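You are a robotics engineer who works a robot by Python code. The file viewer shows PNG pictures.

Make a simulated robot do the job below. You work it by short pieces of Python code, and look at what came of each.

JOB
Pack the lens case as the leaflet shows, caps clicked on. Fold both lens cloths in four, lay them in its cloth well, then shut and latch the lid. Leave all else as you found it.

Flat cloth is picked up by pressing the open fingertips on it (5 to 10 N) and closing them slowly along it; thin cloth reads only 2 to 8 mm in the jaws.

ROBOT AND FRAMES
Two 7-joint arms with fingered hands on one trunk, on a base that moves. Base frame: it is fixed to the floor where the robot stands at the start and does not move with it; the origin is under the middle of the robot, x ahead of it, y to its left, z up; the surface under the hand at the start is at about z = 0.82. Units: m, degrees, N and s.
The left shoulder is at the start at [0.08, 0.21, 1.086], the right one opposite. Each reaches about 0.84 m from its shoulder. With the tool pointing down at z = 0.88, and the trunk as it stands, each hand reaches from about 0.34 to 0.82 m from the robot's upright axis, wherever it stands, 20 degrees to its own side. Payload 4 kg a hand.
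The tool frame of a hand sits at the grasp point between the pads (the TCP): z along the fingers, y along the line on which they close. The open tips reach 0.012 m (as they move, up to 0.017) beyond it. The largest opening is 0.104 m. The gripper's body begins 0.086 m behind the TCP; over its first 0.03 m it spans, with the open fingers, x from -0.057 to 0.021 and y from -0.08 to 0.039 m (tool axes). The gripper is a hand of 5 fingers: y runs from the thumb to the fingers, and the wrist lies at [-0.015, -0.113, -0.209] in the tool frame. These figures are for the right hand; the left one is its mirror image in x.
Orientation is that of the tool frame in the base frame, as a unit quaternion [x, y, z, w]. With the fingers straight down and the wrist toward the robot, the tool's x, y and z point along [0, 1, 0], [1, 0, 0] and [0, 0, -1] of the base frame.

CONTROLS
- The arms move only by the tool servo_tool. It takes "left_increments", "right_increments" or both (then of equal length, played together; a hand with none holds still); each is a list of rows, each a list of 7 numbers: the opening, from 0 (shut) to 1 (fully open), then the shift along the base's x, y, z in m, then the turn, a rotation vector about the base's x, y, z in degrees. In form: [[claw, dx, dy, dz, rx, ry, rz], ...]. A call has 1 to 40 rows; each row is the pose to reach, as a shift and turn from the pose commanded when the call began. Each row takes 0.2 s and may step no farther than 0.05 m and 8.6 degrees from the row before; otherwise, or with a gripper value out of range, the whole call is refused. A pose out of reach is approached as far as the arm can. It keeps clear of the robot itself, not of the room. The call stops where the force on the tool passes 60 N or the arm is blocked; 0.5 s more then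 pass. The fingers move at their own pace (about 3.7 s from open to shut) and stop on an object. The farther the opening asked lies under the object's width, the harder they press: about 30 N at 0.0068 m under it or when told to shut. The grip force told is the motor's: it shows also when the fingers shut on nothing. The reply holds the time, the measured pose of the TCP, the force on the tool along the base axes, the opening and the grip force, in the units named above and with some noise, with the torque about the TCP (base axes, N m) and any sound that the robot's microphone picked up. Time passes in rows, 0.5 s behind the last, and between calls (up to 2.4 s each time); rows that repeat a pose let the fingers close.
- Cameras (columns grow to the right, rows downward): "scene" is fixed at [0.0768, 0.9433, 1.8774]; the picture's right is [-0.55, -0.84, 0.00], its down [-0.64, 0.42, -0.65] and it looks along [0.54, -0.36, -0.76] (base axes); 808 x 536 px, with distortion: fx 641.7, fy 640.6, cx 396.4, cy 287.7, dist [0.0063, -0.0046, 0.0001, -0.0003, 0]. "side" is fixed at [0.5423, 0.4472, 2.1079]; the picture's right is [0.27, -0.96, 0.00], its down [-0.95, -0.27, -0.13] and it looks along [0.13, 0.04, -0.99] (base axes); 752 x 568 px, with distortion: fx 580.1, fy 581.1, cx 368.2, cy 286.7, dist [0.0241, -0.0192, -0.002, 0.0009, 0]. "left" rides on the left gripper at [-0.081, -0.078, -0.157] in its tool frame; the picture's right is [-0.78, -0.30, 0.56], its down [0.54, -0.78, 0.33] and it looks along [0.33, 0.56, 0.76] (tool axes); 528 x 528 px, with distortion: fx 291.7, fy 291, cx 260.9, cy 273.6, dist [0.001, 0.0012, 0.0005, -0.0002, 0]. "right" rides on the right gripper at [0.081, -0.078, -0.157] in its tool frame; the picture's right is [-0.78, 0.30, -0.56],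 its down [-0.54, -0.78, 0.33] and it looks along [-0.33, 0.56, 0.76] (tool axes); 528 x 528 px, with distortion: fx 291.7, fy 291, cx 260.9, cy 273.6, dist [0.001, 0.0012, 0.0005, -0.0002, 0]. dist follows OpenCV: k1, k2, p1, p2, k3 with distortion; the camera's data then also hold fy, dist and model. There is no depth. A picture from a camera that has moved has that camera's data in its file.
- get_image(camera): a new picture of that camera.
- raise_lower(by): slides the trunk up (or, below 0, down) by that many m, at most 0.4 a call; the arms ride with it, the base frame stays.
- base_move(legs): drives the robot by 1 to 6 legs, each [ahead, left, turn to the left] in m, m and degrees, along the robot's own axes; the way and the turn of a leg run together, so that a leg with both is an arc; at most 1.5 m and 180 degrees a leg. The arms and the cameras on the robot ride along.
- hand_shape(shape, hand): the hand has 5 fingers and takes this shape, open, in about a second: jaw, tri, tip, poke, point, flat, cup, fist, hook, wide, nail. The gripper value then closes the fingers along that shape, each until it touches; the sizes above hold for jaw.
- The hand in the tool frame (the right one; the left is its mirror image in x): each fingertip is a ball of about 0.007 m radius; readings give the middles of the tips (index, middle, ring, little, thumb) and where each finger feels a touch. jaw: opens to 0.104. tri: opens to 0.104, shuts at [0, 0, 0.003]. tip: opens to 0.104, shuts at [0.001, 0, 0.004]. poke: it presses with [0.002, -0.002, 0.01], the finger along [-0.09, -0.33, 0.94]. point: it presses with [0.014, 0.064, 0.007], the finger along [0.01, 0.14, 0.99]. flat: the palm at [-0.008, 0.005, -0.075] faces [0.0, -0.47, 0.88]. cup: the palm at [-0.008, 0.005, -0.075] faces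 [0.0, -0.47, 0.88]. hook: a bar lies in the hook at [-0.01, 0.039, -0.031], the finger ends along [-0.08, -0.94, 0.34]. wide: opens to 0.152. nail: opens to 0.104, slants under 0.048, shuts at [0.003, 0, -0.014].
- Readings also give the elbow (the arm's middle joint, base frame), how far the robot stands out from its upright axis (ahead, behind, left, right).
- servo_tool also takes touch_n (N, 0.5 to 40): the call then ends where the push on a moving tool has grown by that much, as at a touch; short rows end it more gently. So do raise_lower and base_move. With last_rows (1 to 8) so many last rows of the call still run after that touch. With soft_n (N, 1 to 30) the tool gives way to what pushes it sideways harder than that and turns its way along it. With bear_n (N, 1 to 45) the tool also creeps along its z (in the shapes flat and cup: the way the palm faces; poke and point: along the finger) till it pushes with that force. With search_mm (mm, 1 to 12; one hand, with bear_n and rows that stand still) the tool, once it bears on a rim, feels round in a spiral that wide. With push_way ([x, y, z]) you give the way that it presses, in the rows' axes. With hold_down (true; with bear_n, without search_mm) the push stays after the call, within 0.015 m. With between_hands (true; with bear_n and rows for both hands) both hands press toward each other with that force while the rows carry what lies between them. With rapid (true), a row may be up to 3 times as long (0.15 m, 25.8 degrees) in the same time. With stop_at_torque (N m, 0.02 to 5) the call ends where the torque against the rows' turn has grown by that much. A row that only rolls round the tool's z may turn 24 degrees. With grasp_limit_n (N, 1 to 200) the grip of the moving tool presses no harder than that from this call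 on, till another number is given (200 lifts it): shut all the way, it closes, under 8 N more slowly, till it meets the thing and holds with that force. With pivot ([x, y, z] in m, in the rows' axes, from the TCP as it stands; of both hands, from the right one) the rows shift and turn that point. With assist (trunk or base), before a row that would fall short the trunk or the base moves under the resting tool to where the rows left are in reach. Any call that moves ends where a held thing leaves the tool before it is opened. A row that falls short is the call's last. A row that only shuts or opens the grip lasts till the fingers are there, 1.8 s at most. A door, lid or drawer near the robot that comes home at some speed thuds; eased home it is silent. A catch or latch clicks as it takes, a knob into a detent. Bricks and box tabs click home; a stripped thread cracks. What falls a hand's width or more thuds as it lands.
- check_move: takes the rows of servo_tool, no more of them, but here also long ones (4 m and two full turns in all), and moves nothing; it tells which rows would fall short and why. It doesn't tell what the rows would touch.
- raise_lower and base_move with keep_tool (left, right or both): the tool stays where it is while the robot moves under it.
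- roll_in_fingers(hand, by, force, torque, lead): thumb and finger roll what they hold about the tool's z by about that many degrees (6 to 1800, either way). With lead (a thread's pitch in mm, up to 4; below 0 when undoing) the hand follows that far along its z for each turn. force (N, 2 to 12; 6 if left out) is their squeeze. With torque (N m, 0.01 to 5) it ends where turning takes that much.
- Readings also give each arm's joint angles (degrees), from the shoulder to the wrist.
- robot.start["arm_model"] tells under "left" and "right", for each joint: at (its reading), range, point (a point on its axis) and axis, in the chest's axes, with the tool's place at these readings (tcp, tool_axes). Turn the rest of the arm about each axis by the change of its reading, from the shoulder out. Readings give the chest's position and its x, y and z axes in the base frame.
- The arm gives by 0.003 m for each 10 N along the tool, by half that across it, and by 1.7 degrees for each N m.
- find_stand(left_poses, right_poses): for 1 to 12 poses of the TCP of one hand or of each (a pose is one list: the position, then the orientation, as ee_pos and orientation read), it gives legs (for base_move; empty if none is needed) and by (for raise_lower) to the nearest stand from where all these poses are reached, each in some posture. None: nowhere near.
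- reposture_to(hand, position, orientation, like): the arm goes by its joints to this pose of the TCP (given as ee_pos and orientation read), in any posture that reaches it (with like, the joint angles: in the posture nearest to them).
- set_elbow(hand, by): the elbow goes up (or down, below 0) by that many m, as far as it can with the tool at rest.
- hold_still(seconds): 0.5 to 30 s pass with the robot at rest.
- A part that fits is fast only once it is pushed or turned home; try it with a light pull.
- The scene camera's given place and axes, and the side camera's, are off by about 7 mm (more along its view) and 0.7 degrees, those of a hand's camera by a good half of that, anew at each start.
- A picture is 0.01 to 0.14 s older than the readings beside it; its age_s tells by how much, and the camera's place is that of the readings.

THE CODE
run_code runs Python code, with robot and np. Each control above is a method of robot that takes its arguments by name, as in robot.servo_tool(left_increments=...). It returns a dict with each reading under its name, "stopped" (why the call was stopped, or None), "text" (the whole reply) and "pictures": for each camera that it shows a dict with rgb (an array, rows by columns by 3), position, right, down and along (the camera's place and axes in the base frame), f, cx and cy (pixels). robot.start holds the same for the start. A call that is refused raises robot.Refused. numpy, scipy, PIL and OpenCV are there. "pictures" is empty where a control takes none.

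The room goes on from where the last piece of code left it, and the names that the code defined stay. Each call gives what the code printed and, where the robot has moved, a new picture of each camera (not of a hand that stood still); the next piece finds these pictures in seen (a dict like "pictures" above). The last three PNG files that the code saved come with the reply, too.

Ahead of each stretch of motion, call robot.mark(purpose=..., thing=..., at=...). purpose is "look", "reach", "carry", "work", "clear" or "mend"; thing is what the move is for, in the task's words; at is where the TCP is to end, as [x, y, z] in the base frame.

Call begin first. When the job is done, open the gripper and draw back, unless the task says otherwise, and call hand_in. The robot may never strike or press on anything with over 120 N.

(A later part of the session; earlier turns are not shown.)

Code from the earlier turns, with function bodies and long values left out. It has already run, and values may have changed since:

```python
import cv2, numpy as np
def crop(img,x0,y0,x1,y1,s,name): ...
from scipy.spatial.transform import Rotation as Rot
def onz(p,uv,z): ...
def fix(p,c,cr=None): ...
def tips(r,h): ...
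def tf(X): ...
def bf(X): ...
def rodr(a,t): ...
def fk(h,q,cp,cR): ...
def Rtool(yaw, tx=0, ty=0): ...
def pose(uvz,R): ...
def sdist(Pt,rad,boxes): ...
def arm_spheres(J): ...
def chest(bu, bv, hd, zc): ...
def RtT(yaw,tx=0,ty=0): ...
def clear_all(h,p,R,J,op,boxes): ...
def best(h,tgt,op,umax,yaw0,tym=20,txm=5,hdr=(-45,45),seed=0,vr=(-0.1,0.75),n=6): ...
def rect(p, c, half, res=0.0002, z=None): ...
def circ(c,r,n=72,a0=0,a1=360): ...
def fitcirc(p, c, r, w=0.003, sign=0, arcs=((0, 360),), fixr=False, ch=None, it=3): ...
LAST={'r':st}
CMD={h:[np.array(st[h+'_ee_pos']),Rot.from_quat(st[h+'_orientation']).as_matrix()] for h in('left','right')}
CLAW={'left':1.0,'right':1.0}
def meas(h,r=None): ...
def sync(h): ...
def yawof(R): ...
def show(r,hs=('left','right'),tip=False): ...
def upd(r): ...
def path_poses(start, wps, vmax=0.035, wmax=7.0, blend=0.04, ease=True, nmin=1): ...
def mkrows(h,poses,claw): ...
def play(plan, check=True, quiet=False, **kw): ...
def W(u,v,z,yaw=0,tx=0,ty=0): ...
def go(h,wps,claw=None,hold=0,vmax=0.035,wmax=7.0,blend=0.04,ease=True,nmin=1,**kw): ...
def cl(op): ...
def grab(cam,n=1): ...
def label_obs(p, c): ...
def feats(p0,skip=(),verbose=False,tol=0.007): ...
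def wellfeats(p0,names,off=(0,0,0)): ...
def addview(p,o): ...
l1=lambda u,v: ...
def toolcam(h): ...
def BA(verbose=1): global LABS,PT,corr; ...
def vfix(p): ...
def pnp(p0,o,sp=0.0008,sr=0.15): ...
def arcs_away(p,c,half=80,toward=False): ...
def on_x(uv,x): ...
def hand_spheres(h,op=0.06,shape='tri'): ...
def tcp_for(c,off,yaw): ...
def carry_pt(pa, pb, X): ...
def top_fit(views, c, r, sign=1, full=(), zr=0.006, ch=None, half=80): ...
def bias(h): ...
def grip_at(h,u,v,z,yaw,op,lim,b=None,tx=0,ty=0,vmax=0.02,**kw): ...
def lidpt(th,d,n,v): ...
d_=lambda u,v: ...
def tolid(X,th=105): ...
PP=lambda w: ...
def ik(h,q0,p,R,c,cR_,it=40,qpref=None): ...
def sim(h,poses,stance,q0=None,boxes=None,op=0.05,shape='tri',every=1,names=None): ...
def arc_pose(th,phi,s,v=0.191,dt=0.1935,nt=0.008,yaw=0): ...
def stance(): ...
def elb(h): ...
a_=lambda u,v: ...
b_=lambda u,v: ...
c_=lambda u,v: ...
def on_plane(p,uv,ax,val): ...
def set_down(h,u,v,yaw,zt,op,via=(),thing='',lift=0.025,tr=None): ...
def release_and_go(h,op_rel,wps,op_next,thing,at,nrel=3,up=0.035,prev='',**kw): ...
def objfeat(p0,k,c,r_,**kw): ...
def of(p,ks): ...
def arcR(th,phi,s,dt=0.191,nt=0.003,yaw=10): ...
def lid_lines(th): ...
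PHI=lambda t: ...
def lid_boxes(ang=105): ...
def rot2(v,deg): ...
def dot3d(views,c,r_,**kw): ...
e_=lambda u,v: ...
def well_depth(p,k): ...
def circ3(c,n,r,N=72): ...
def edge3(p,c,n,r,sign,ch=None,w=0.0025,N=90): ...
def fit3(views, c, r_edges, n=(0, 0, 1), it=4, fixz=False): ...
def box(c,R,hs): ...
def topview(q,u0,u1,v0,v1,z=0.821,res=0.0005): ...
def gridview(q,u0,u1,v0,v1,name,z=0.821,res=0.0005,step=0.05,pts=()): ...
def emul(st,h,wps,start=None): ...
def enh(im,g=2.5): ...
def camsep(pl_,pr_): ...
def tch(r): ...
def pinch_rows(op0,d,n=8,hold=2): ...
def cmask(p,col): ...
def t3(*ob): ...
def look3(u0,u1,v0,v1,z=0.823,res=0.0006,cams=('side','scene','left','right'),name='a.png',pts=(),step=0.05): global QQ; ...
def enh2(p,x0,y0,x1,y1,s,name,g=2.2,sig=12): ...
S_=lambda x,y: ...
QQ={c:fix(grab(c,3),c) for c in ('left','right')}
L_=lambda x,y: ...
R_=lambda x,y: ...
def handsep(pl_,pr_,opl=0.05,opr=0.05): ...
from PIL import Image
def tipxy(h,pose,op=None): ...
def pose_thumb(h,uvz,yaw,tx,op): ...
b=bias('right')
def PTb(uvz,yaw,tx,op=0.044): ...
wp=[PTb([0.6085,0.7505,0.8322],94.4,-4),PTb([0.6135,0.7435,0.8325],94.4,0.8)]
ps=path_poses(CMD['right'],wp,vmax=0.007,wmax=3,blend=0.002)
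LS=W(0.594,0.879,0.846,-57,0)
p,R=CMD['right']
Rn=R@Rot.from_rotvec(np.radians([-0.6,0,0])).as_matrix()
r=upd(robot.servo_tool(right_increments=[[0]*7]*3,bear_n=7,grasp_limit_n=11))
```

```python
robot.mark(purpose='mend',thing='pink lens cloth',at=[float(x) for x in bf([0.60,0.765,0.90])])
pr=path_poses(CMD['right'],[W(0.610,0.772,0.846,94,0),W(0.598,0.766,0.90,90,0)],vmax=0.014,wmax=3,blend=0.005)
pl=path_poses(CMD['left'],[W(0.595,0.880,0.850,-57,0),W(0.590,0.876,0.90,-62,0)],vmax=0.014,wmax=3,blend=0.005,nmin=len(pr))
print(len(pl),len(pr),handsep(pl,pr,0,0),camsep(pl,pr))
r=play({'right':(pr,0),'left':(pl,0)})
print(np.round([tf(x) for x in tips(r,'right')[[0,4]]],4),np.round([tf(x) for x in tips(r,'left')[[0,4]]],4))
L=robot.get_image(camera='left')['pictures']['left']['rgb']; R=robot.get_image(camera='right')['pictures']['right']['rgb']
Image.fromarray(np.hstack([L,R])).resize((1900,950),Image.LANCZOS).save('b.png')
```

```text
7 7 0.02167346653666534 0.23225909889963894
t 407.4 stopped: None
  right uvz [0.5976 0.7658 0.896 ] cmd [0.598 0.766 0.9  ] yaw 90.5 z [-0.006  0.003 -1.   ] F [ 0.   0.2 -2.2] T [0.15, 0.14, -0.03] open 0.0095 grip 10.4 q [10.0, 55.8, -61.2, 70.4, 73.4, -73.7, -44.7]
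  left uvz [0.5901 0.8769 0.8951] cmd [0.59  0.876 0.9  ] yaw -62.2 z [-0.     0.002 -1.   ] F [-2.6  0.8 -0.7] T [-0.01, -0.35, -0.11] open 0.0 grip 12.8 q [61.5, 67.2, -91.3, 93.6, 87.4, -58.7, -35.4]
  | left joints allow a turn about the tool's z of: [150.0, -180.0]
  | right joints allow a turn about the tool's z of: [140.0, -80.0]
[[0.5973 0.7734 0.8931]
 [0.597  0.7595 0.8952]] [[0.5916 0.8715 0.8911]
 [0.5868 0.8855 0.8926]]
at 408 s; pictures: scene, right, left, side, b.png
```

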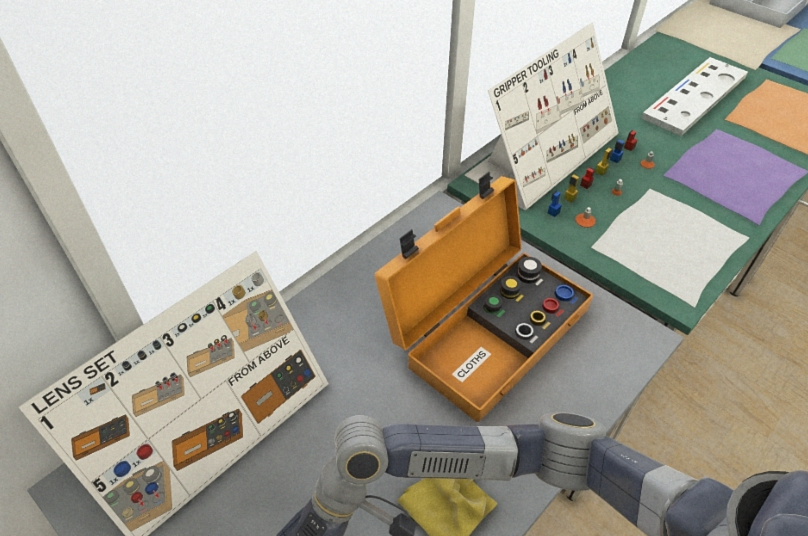

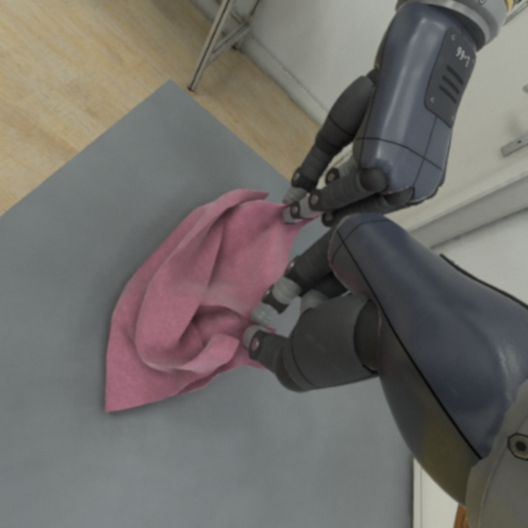

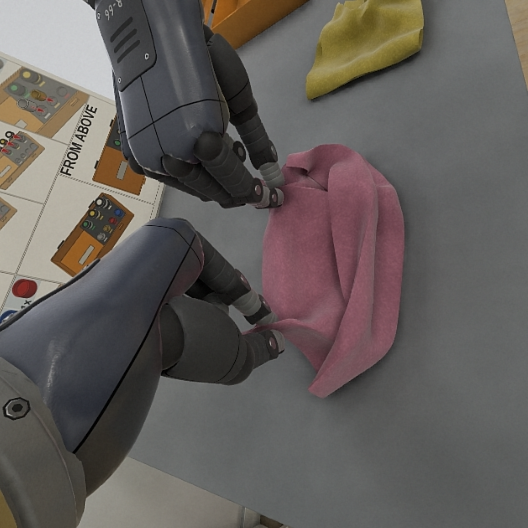

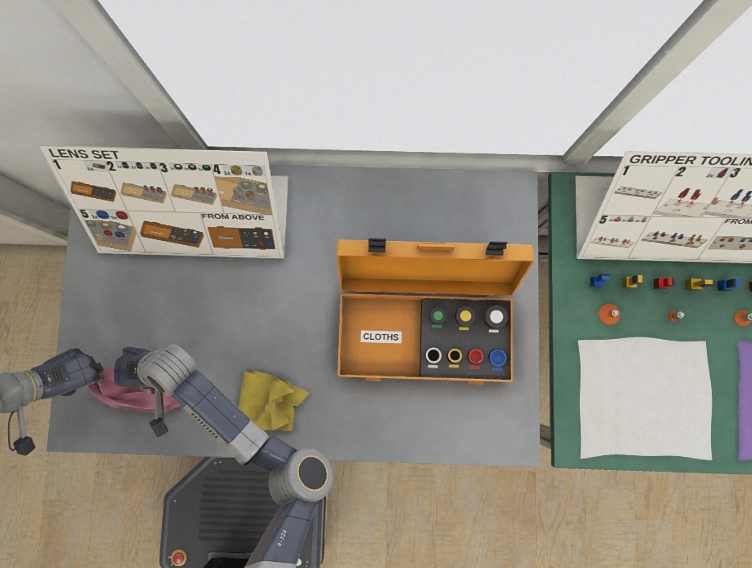

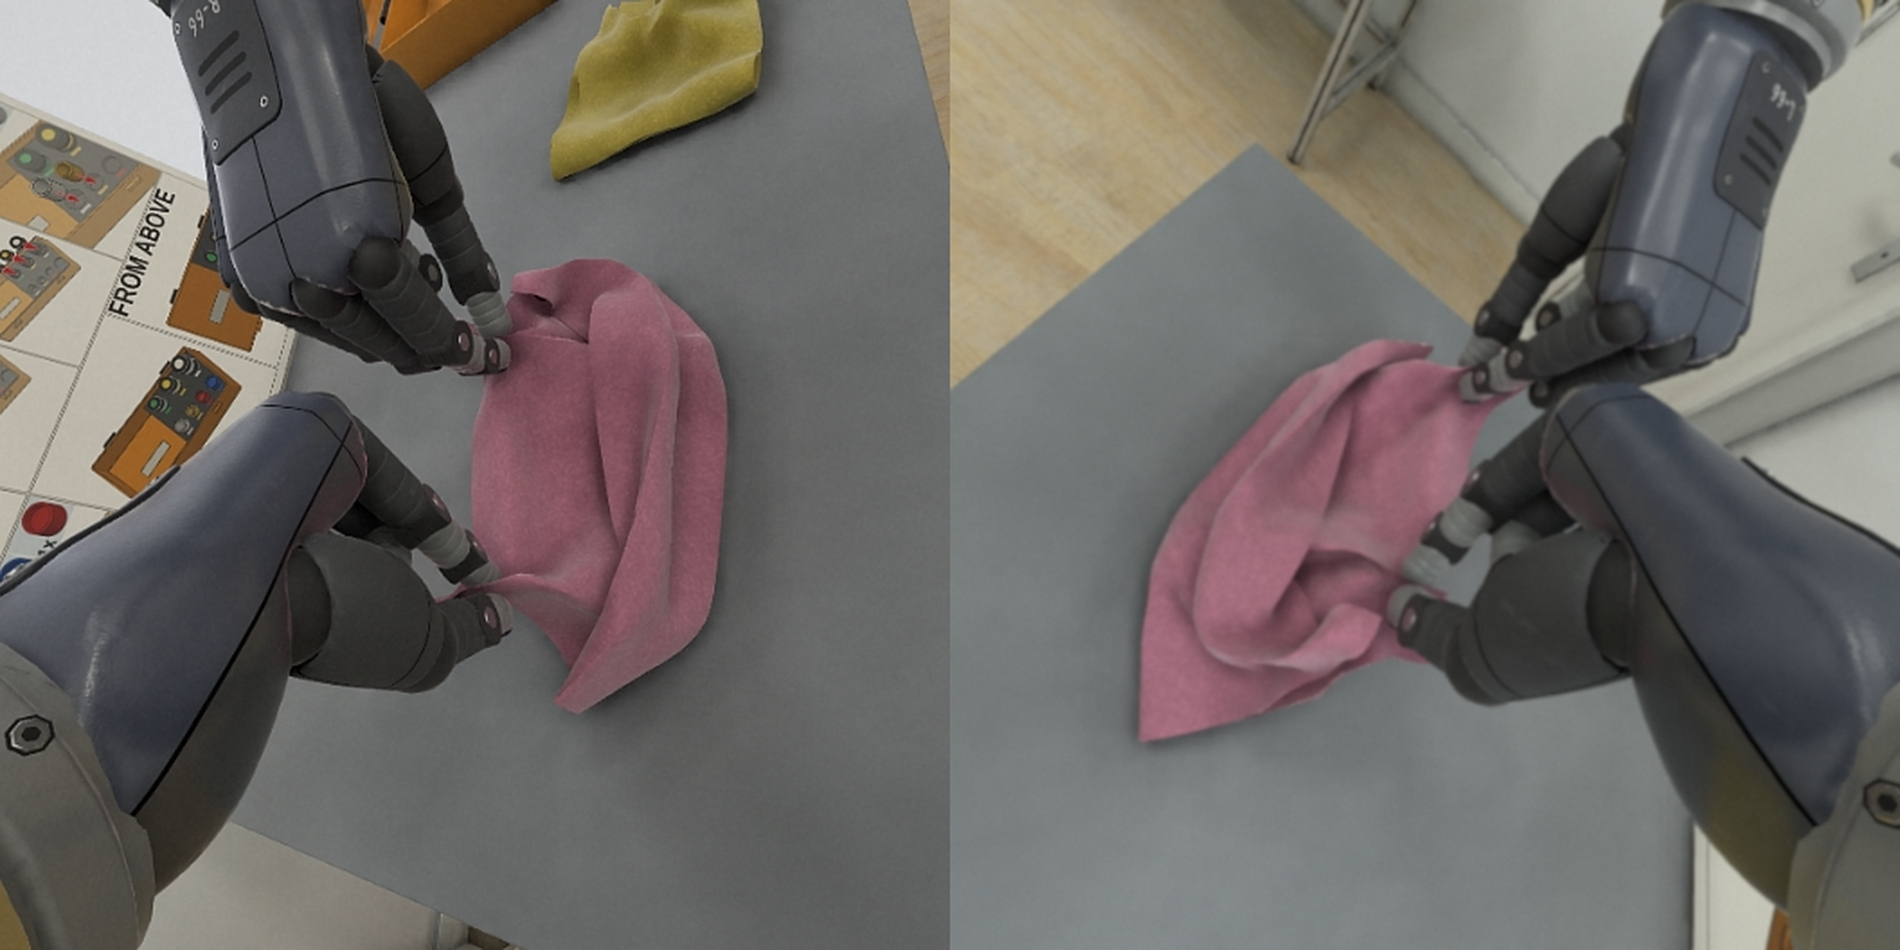

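```python
def both(wps,yl,yr,vl=0.868,vr=0.755,du=0.0,txl=0,txr=0,**kw):
    pl=path_poses(CMD['left'],[W(u+du,vl,z,yl,txl) for u,z in wps],**kw)
    pr=path_poses(CMD['right'],[W(u,vr,z,yr,txr) for u,z in wps],**kw)
    n=max(len(pl),len(pr))
    if len(pl)<n: pl=path_poses(CMD['left'],[W(u+du,vl,z,yl,txl) for u,z in wps],nmin=n,**kw)
    if len(pr)<n: pr=path_poses(CMD['right'],[W(u,vr,z,yr,txr) for u,z in wps],nmin=n,**kw)
    return pl,pr
def chk(pl,pr):
    t=robot.check_move(left_increments=mkrows('left',pl,0),right_increments=mkrows('right',pr,0))['text']
    print(len(pl),'sep %.3f cam %.3f'%(handsep(pl,pr,0,0),camsep(pl,pr)),'\n'.join(l for l in t.split('\n') if 'fingertips' not in l))
for yl,yr in((-62,90),(-70,80),(-65,70)):
    pl,pr=both([(0.58,1.0),(0.655,1.085),(0.50,0.93),(0.63,0.845)],yl,yr,vmax=0.035,blend=0.01)
    chk(pl,pr)
```

```text
19 sep 0.023 cam 0.235 every row is in reach
19 sep 0.022 cam 0.234 every row is in reach
19 sep 0.022 cam 0.206 every row is in reach
at 410 s; pictures: scene, side
```

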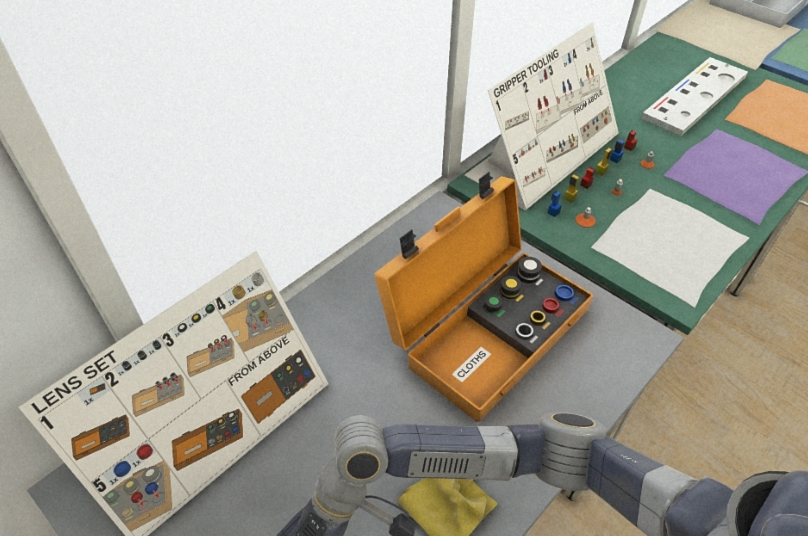

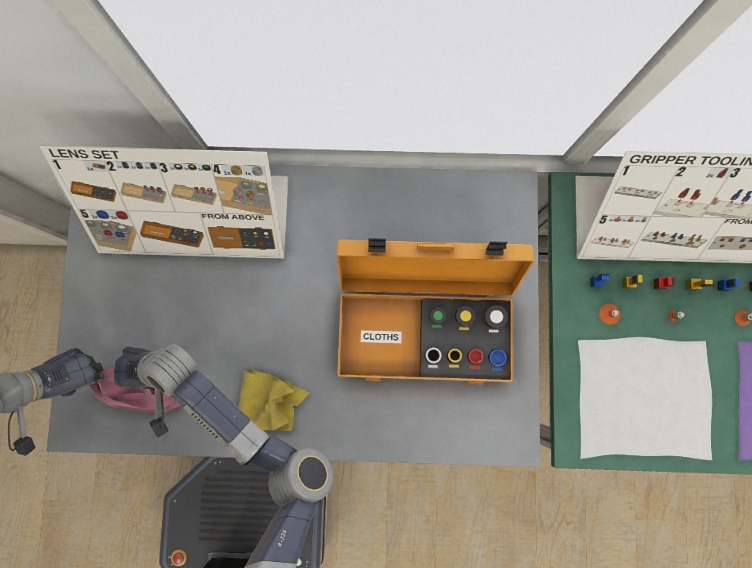

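```python
robot.mark(purpose='mend',thing='pink lens cloth',at=[float(x) for x in bf([0.665,0.755,1.09])])
pl,pr=both([(0.60,1.02),(0.665,1.09)],-66,88,vl=0.866,vr=0.755,du=-0.004,vmax=0.025,blend=0.03)
chk(pl,pr)
r=play({'right':(pr+pr[-1:]*2,0),'left':(pl+pl[-1:]*2,0)})
QQ={c:fix(grab(c,3),c) for c in('left','right','side','scene')}
Image.fromarray(np.hstack([QQ['left']['rgb'],QQ['right']['rgb']])).resize((1900,950),Image.LANCZOS).save('b.png')
crop(QQ['side']['rgb'],0,300,260,480,4,'a.png')
```

```text
11 sep 0.022 cam 0.235 every row is in reach
t 413.1 stopped: None
  right uvz [0.6638 0.7547 1.0863] cmd [0.665 0.755 1.09 ] yaw 88.4 z [-0.002  0.    -1.   ] F [-0.3 -0.8 -3.1] T [0.28, 0.06, -0.17] open 0.0095 grip 11.0 q [3.4, 82.0, -50.8, 54.6, 84.5, -88.6, -41.9]
  left uvz [0.6612 0.8674 1.0849] cmd [0.661 0.866 1.09 ] yaw -66.3 z [-0.     0.002 -1.   ] F [-0.2  0.7  0. ] T [-0.13, -0.05, -0.17] open 0.0 grip 12.8 q [45.6, 89.5, -71.8, 75.7, 106.3, -77.3, -35.9]
  | left_mean force: [-0.61, 0.62, -0.06]
  | right_mean force: [-0.46, -1.1, -3.1]
  | left joints allow a turn about the tool's z of: [70.0, -40.0]
  | right joints allow a turn about the tool's z of: [170.0, -40.0]
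at 414 s; pictures: scene, right, left, side, b.png, a.png
```

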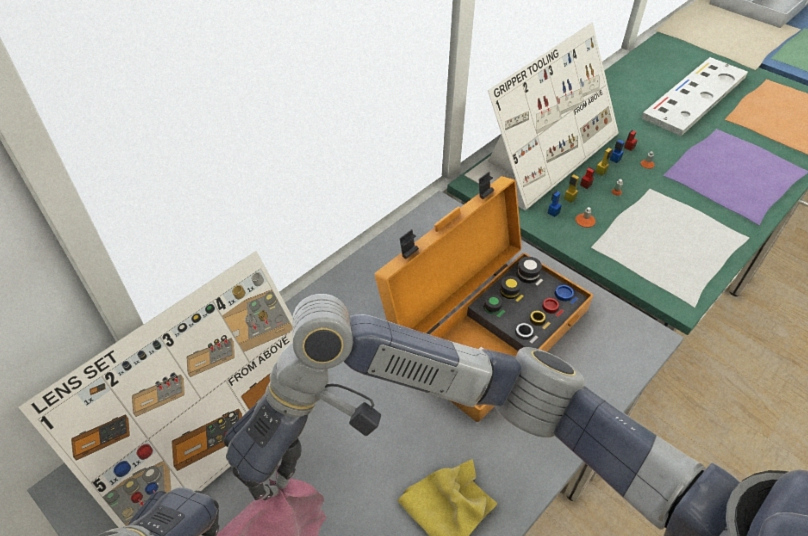

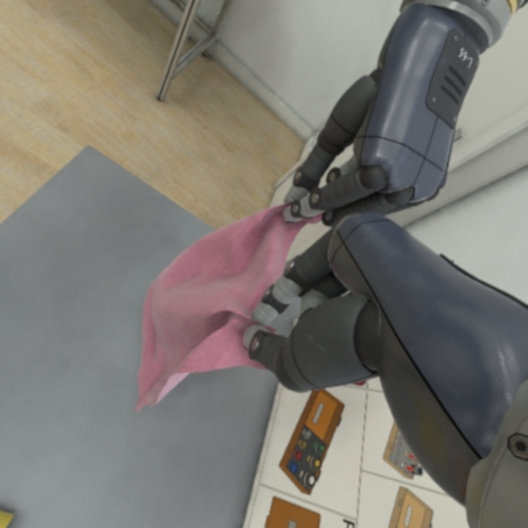

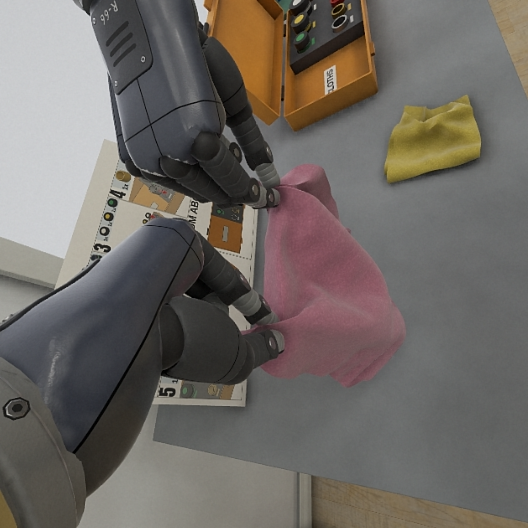

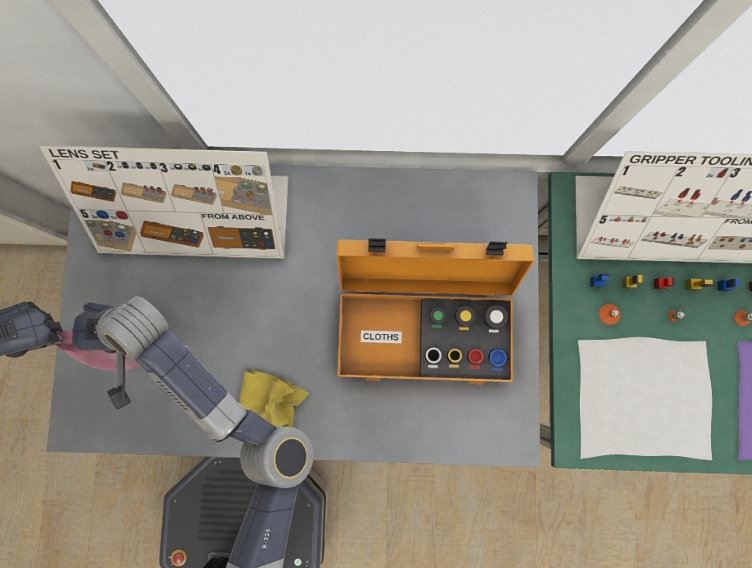

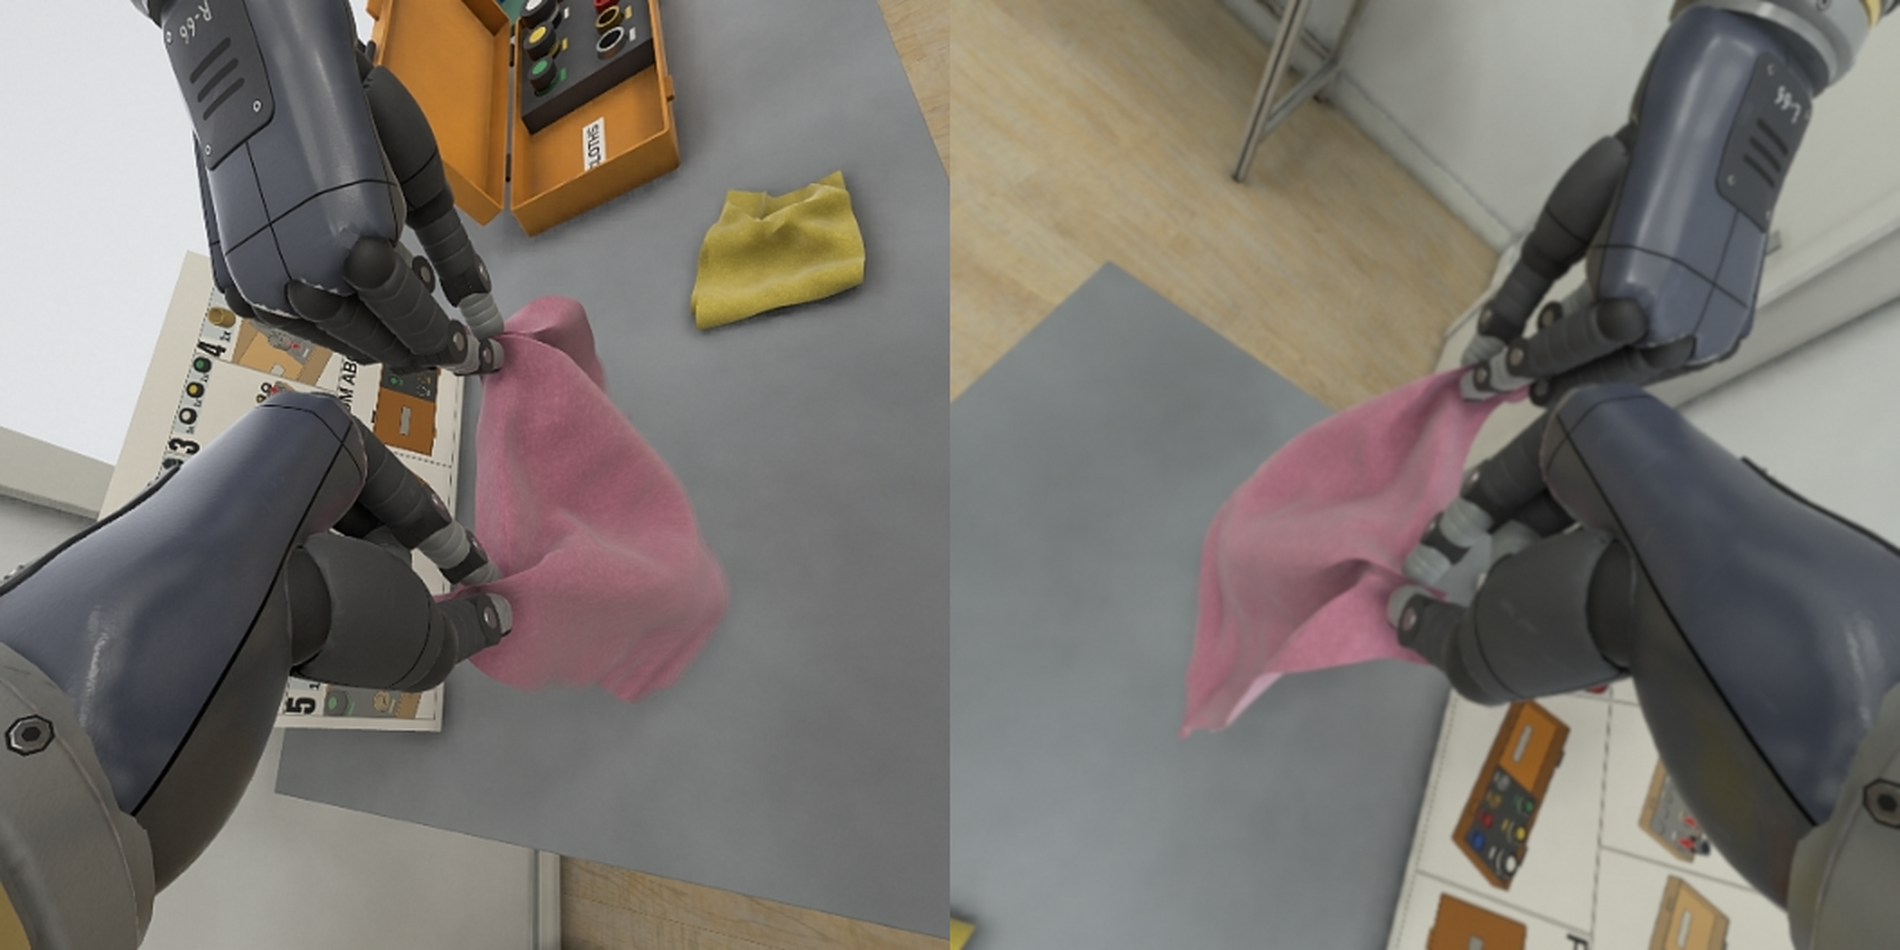

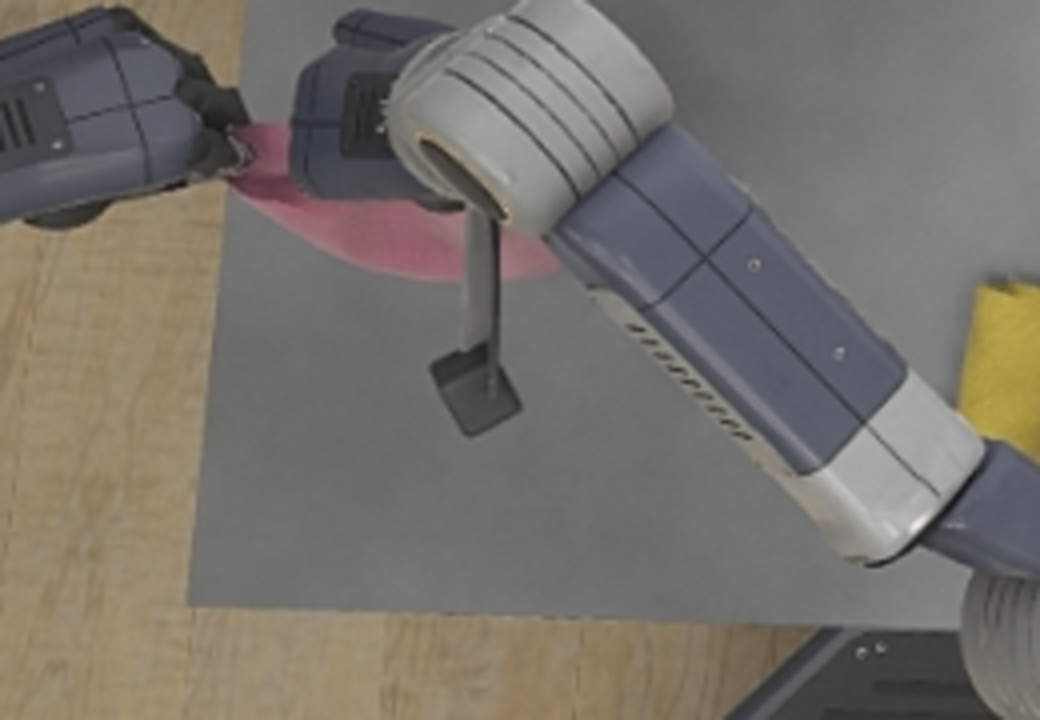

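```python
QQ={c:fix(grab(c,4),c) for c in('left','right','side','scene')}
enh2(QQ['left'],230,140,430,410,4,'a.png',2.0)
enh2(QQ['right'],110,180,330,430,4,'b.png',2.0)
enh2(QQ['scene'],200,440,360,536,6,'c.png',1.8)
for c in QQ: print(c,tf(QQ[c]['position']))
```

```text
left [0.5568 0.9056 1.2442]
right [0.5809 0.679  1.2393]
side [0.6324 0.3035 2.1141]
scene [0.3116 0.8958 1.8763]
at 418 s; pictures: a.png, b.png, c.png
```

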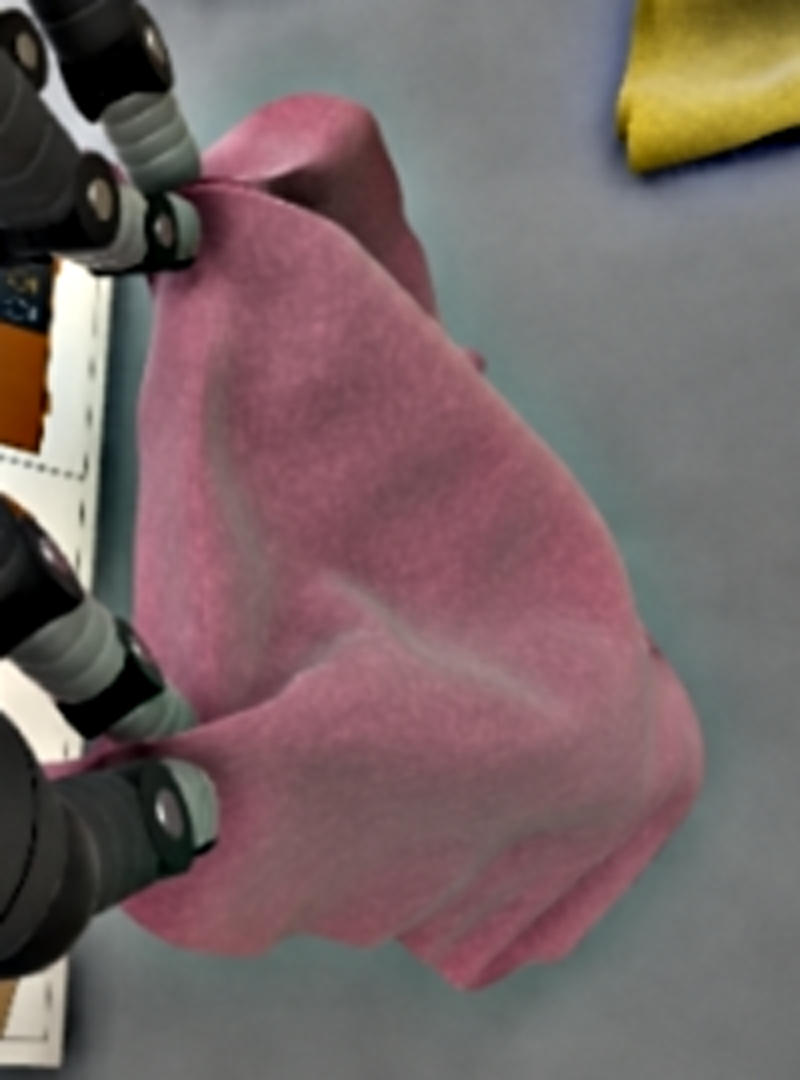

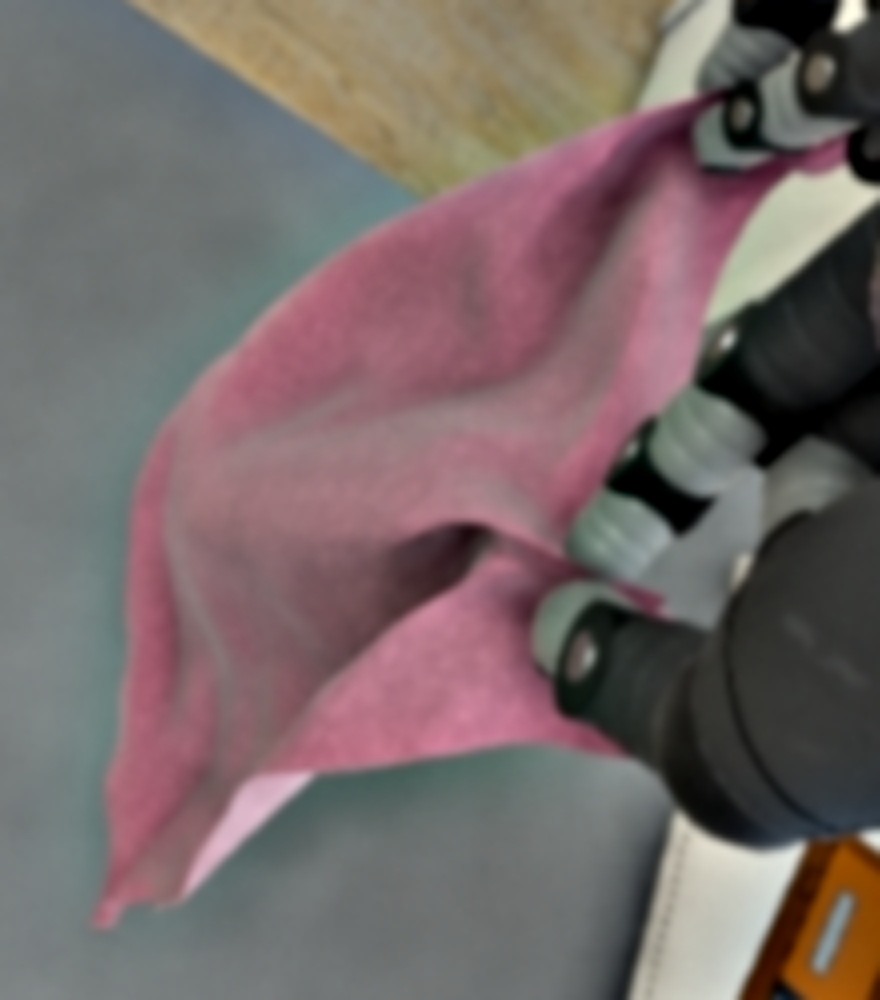

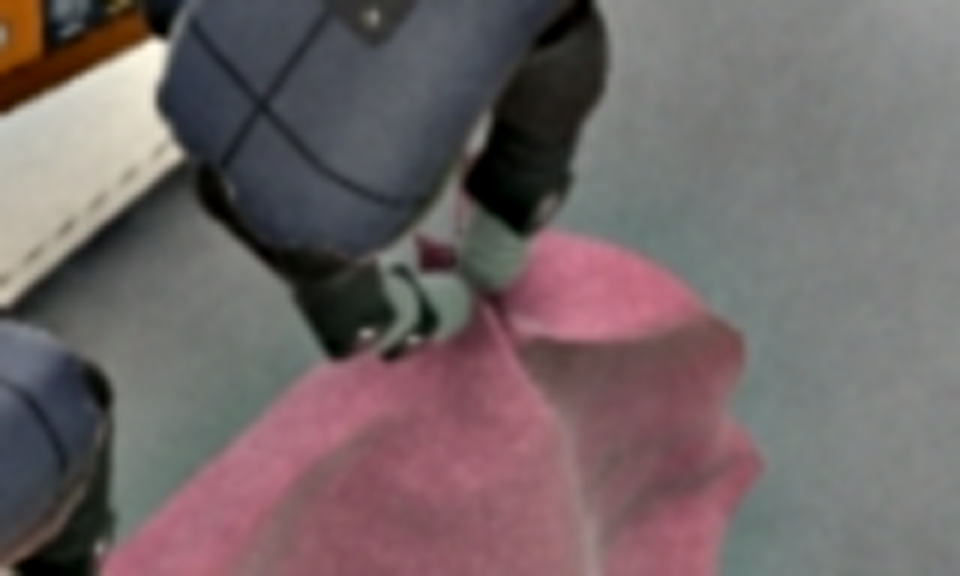

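```python
ql,qr,qs=QQ['left'],QQ['right'],QQ['scene']
t3((qr,(135,411)),(ql,(350,230.5)))
t3((qr,(135,411)),(qs,(327,517.5)))
t3((qr,(135,411)),(ql,(350,230.5)),(qs,(327,517.5)))
for uv in [(347.5,387.5),(372,380),(406,330),(393,302),(320,376),(290,378)]:
    print(uv,[np.round(tf(onz(ql,np.array(uv,float),z))[:2],3).tolist() for z in (0.85,0.9,0.95,1.0)])
for uv in [(137,378),(141,330),(146,295),(155,405)]:
    print(uv,[np.round(tf(onz(qr,np.array(uv,float),z))[:2],3).tolist() for z in (0.85,0.9,0.95,1.0)])
```

```text
[0.6566 0.6944 0.8856] [[-0.3, -0.1], [-0.2, 0.0]]
[0.6603 0.6947 0.8652] [[-1.1, 0.2], [-0.7, -0.2]]
[0.6556 0.6955 0.8842] [[-1.0, -1.6], [0.9, 1.0], [-0.0, -2.5]]
(347.5, 387.5) [[0.685, 0.898], [0.668, 0.899], [0.652, 0.9], [0.636, 0.901]]
(372, 380) [[0.653, 0.888], [0.641, 0.89], [0.629, 0.893], [0.617, 0.895]]
(406, 330) [[0.608, 0.83], [0.601, 0.839], [0.595, 0.849], [0.588, 0.858]]
(393, 302) [[0.618, 0.793], [0.611, 0.807], [0.603, 0.821], [0.595, 0.836]]
(320, 376) [[0.721, 0.885], [0.7, 0.887], [0.68, 0.89], [0.659, 0.893]]
(290, 378) [[0.767, 0.888], [0.741, 0.89], [0.714, 0.893], [0.687, 0.895]]
(137, 378) [[0.649, 0.728], [0.641, 0.722], [0.632, 0.716], [0.623, 0.709]]
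(141, 330) [[0.626, 0.781], [0.62, 0.768], [0.615, 0.755], [0.609, 0.742]]
(146, 295) [[0.61, 0.824], [0.606, 0.806], [0.602, 0.787], [0.599, 0.768]]
(155, 405) [[0.683, 0.709], [0.67, 0.705], [0.657, 0.701], [0.644, 0.697]]
at 418 s; pictures: none, as the robot has not moved
```

```python
robot.mark(purpose='work',thing='pink lens cloth',at=[float(x) for x in bf([0.57,0.755,0.975])])
pl,pr=both([(0.675,1.05),(0.62,1.01),(0.565,0.975)],-68,88,vl=0.866,vr=0.755,du=-0.004,vmax=0.016,blend=0.015)
chk(pl,pr)
r=play({'right':(pr,0),'left':(pl,0)})
look3(0.44,0.76,0.62,1.0,z=0.822,res=0.0005,cams=('left','right','side','scene'),name='a.png',step=0.05)
Image.fromarray(np.hstack([QQ['left']['rgb'],QQ['right']['rgb']])).resize((1900,950),Image.LANCZOS).save('b.png')
```

```text
13 sep 0.021 cam 0.240 every row is in reach
t 420.9 stopped: None
  right uvz [0.5645 0.7542 0.9703] cmd [0.565 0.755 0.975] yaw 88.3 z [ 0.  0. -1.] F [ 0.   0.  -0.6] T [0.12, -0.06, 0.11] open 0.0095 grip 10.9 q [13.9, 59.8, -59.6, 84.9, 73.6, -81.3, -31.0]
  left uvz [0.5613 0.8675 0.9694] cmd [0.561 0.866 0.975] yaw -68.3 z [ 0.002  0.004 -1.   ] F [-1.   0.   0.6] T [0.24, -0.19, 0.08] open 0.0 grip 13.2 q [62.4, 74.6, -84.1, 101.5, 95.1, -66.9, -33.4]
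  | left joints allow a turn about the tool's z of: [150.0, -180.0]
  | right joints allow a turn about the tool's z of: [200.0, -130.0]
at 422 s; pictures: scene, right, left, side, a.png, b.png
```

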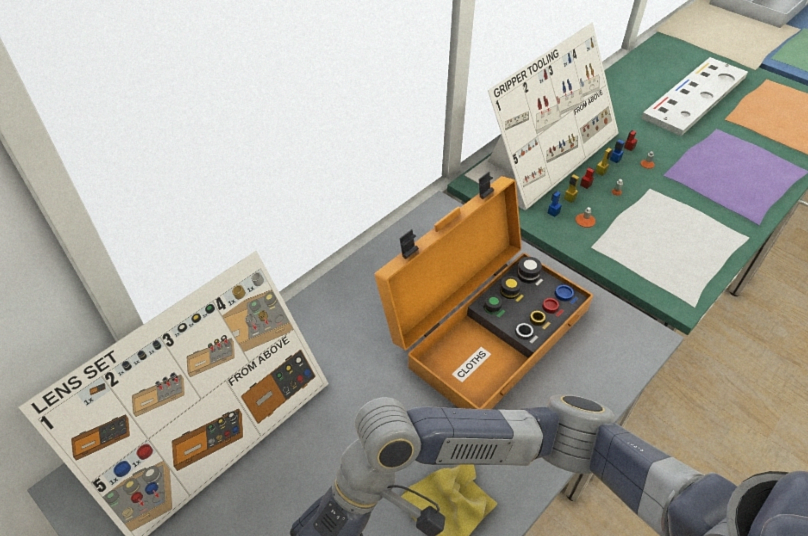

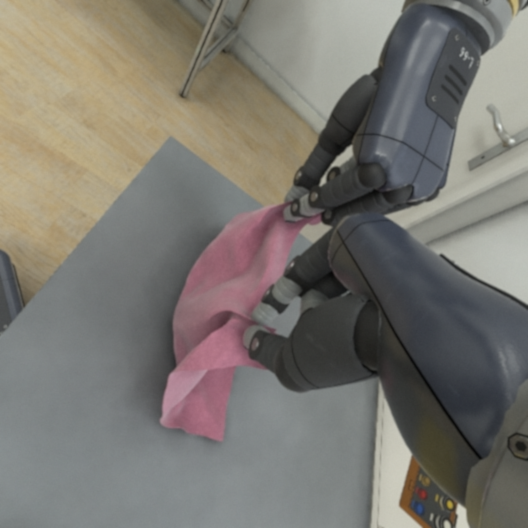

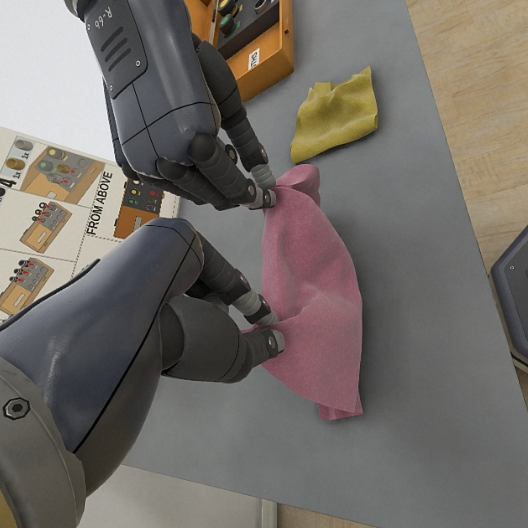

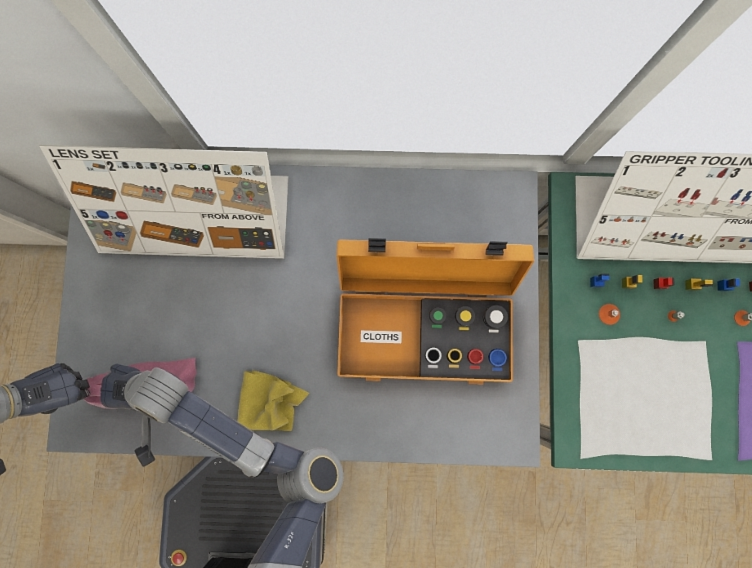

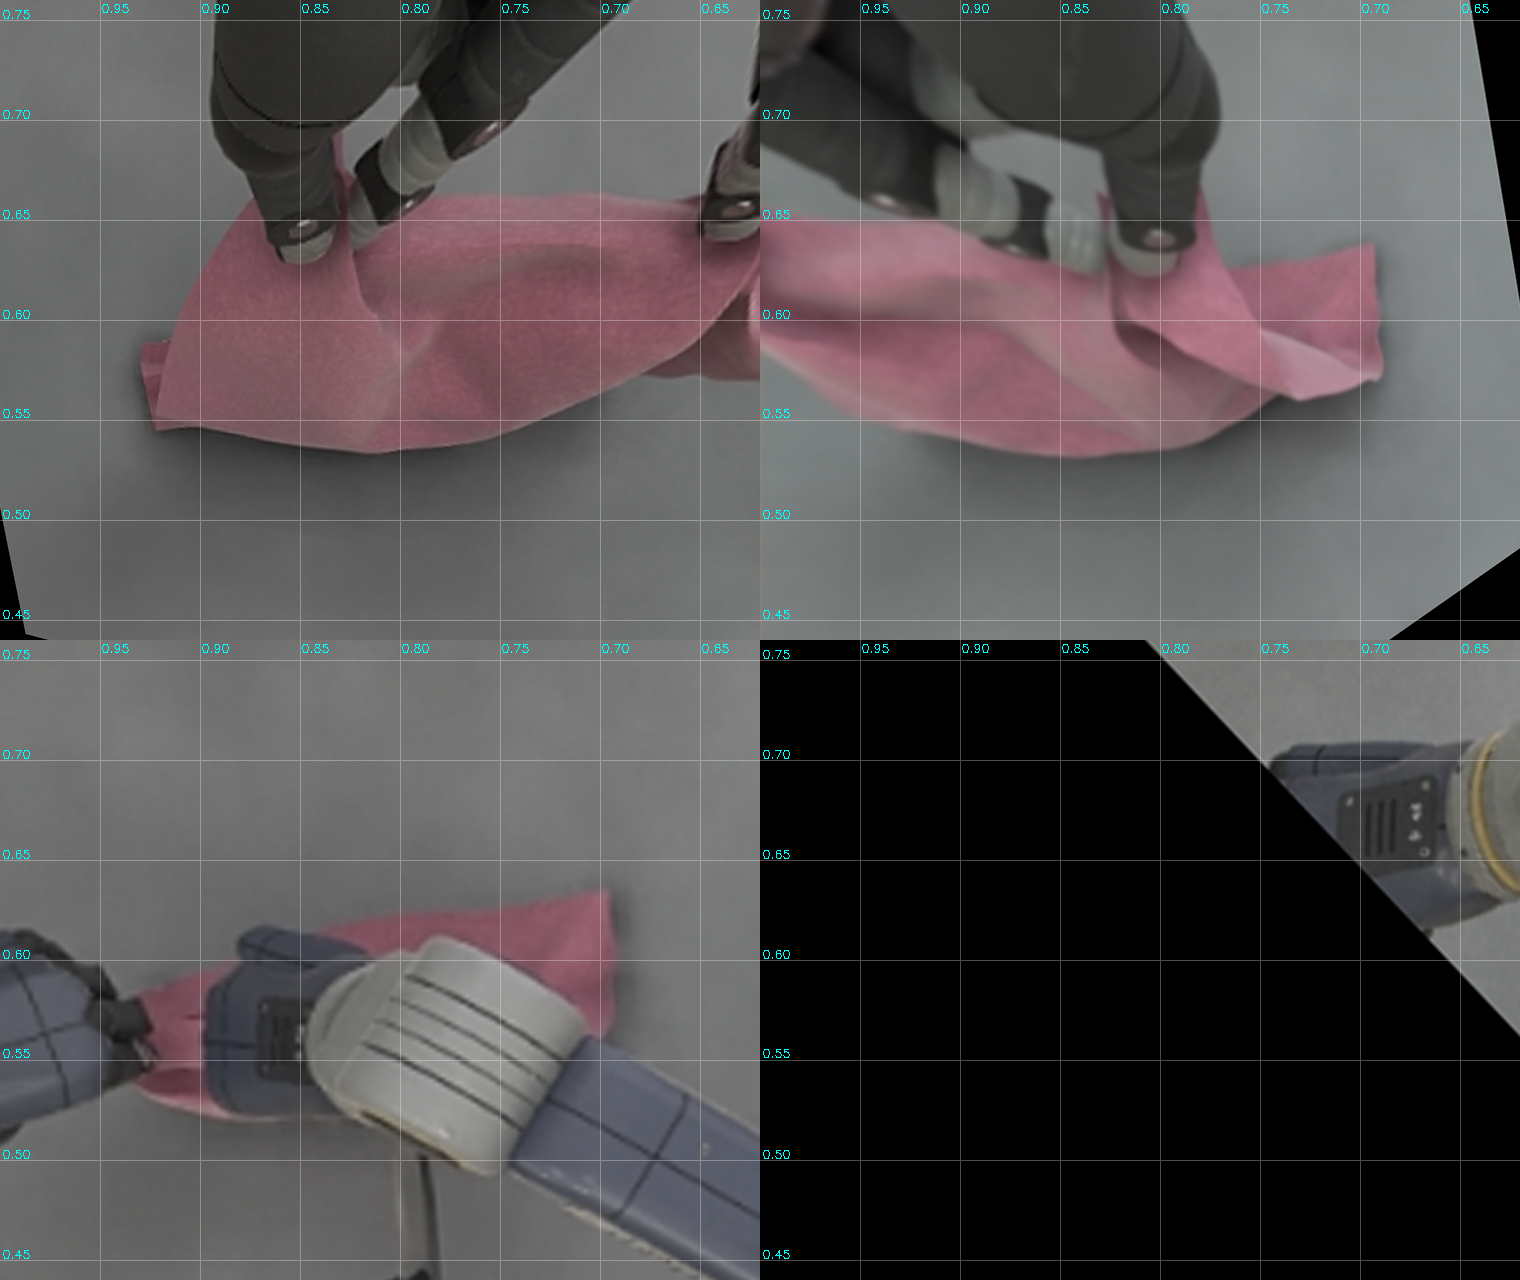

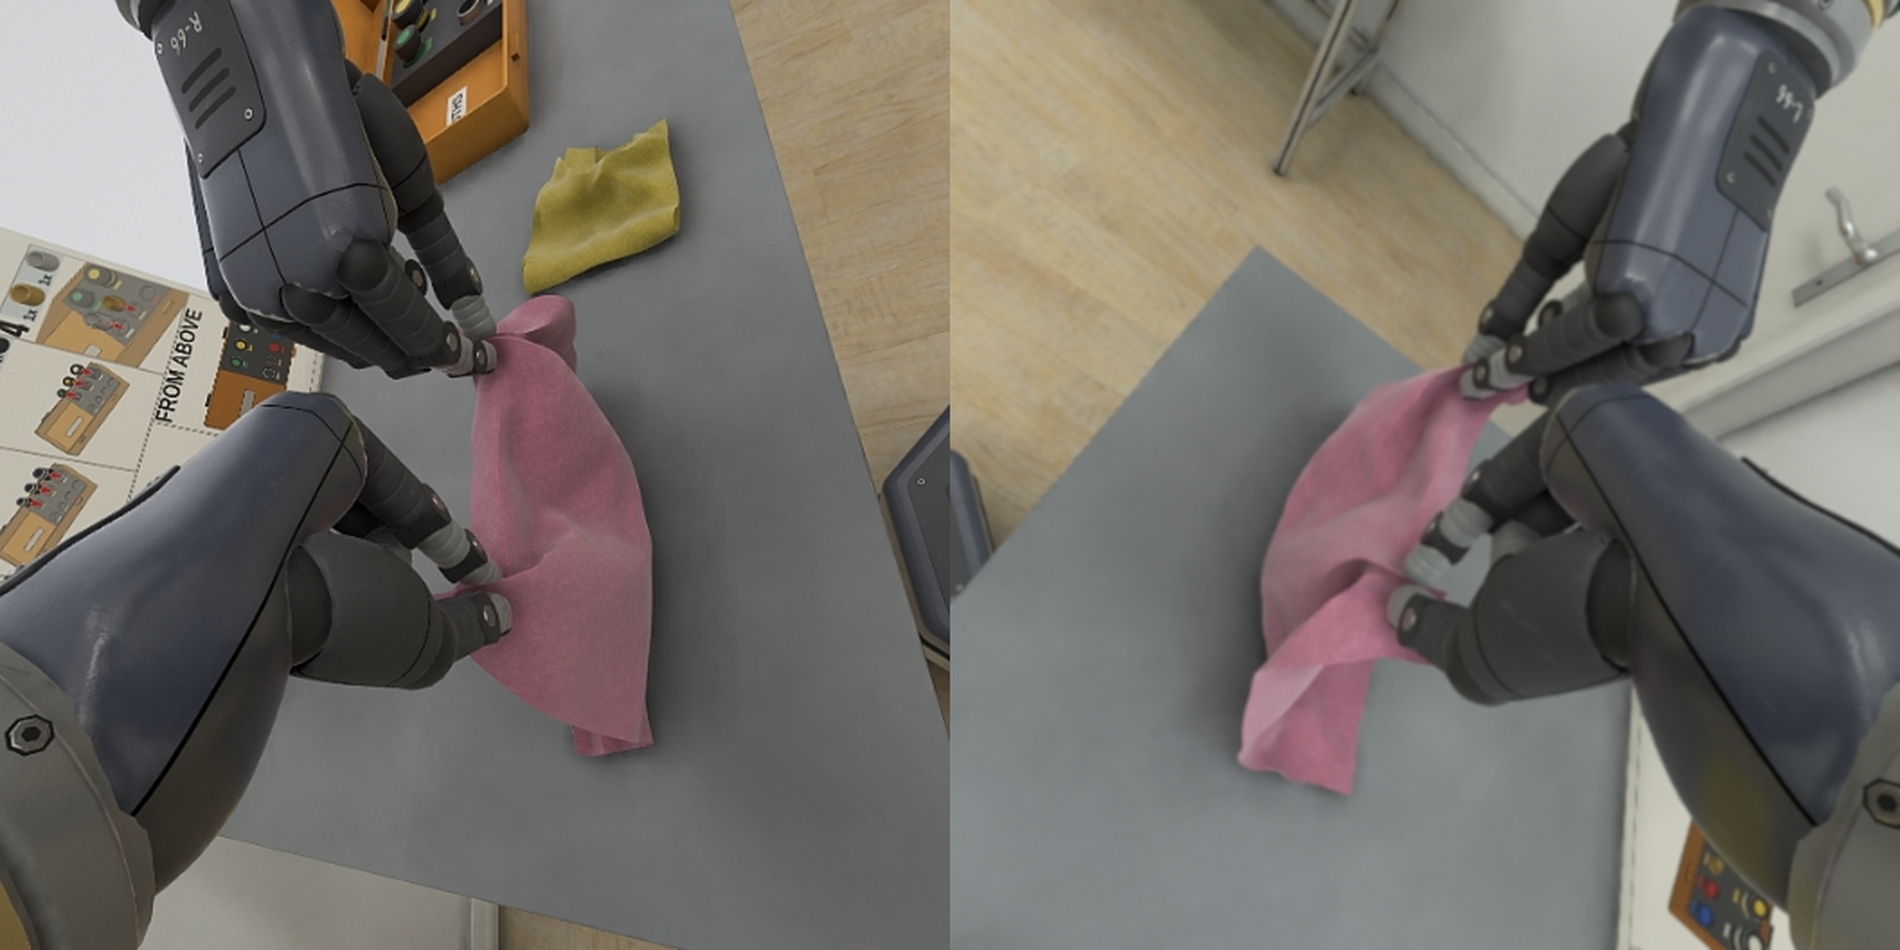

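```python
enh2(QQ['left'],290,360,390,440,10,'a.png',2.2)
enh2(QQ['right'],140,340,260,460,8,'b.png',2.2)
enh2(QQ['side'],70,340,220,420,9,'c.png',2.0)
```

```text
at 422 s; pictures: a.png, b.png, c.png
```

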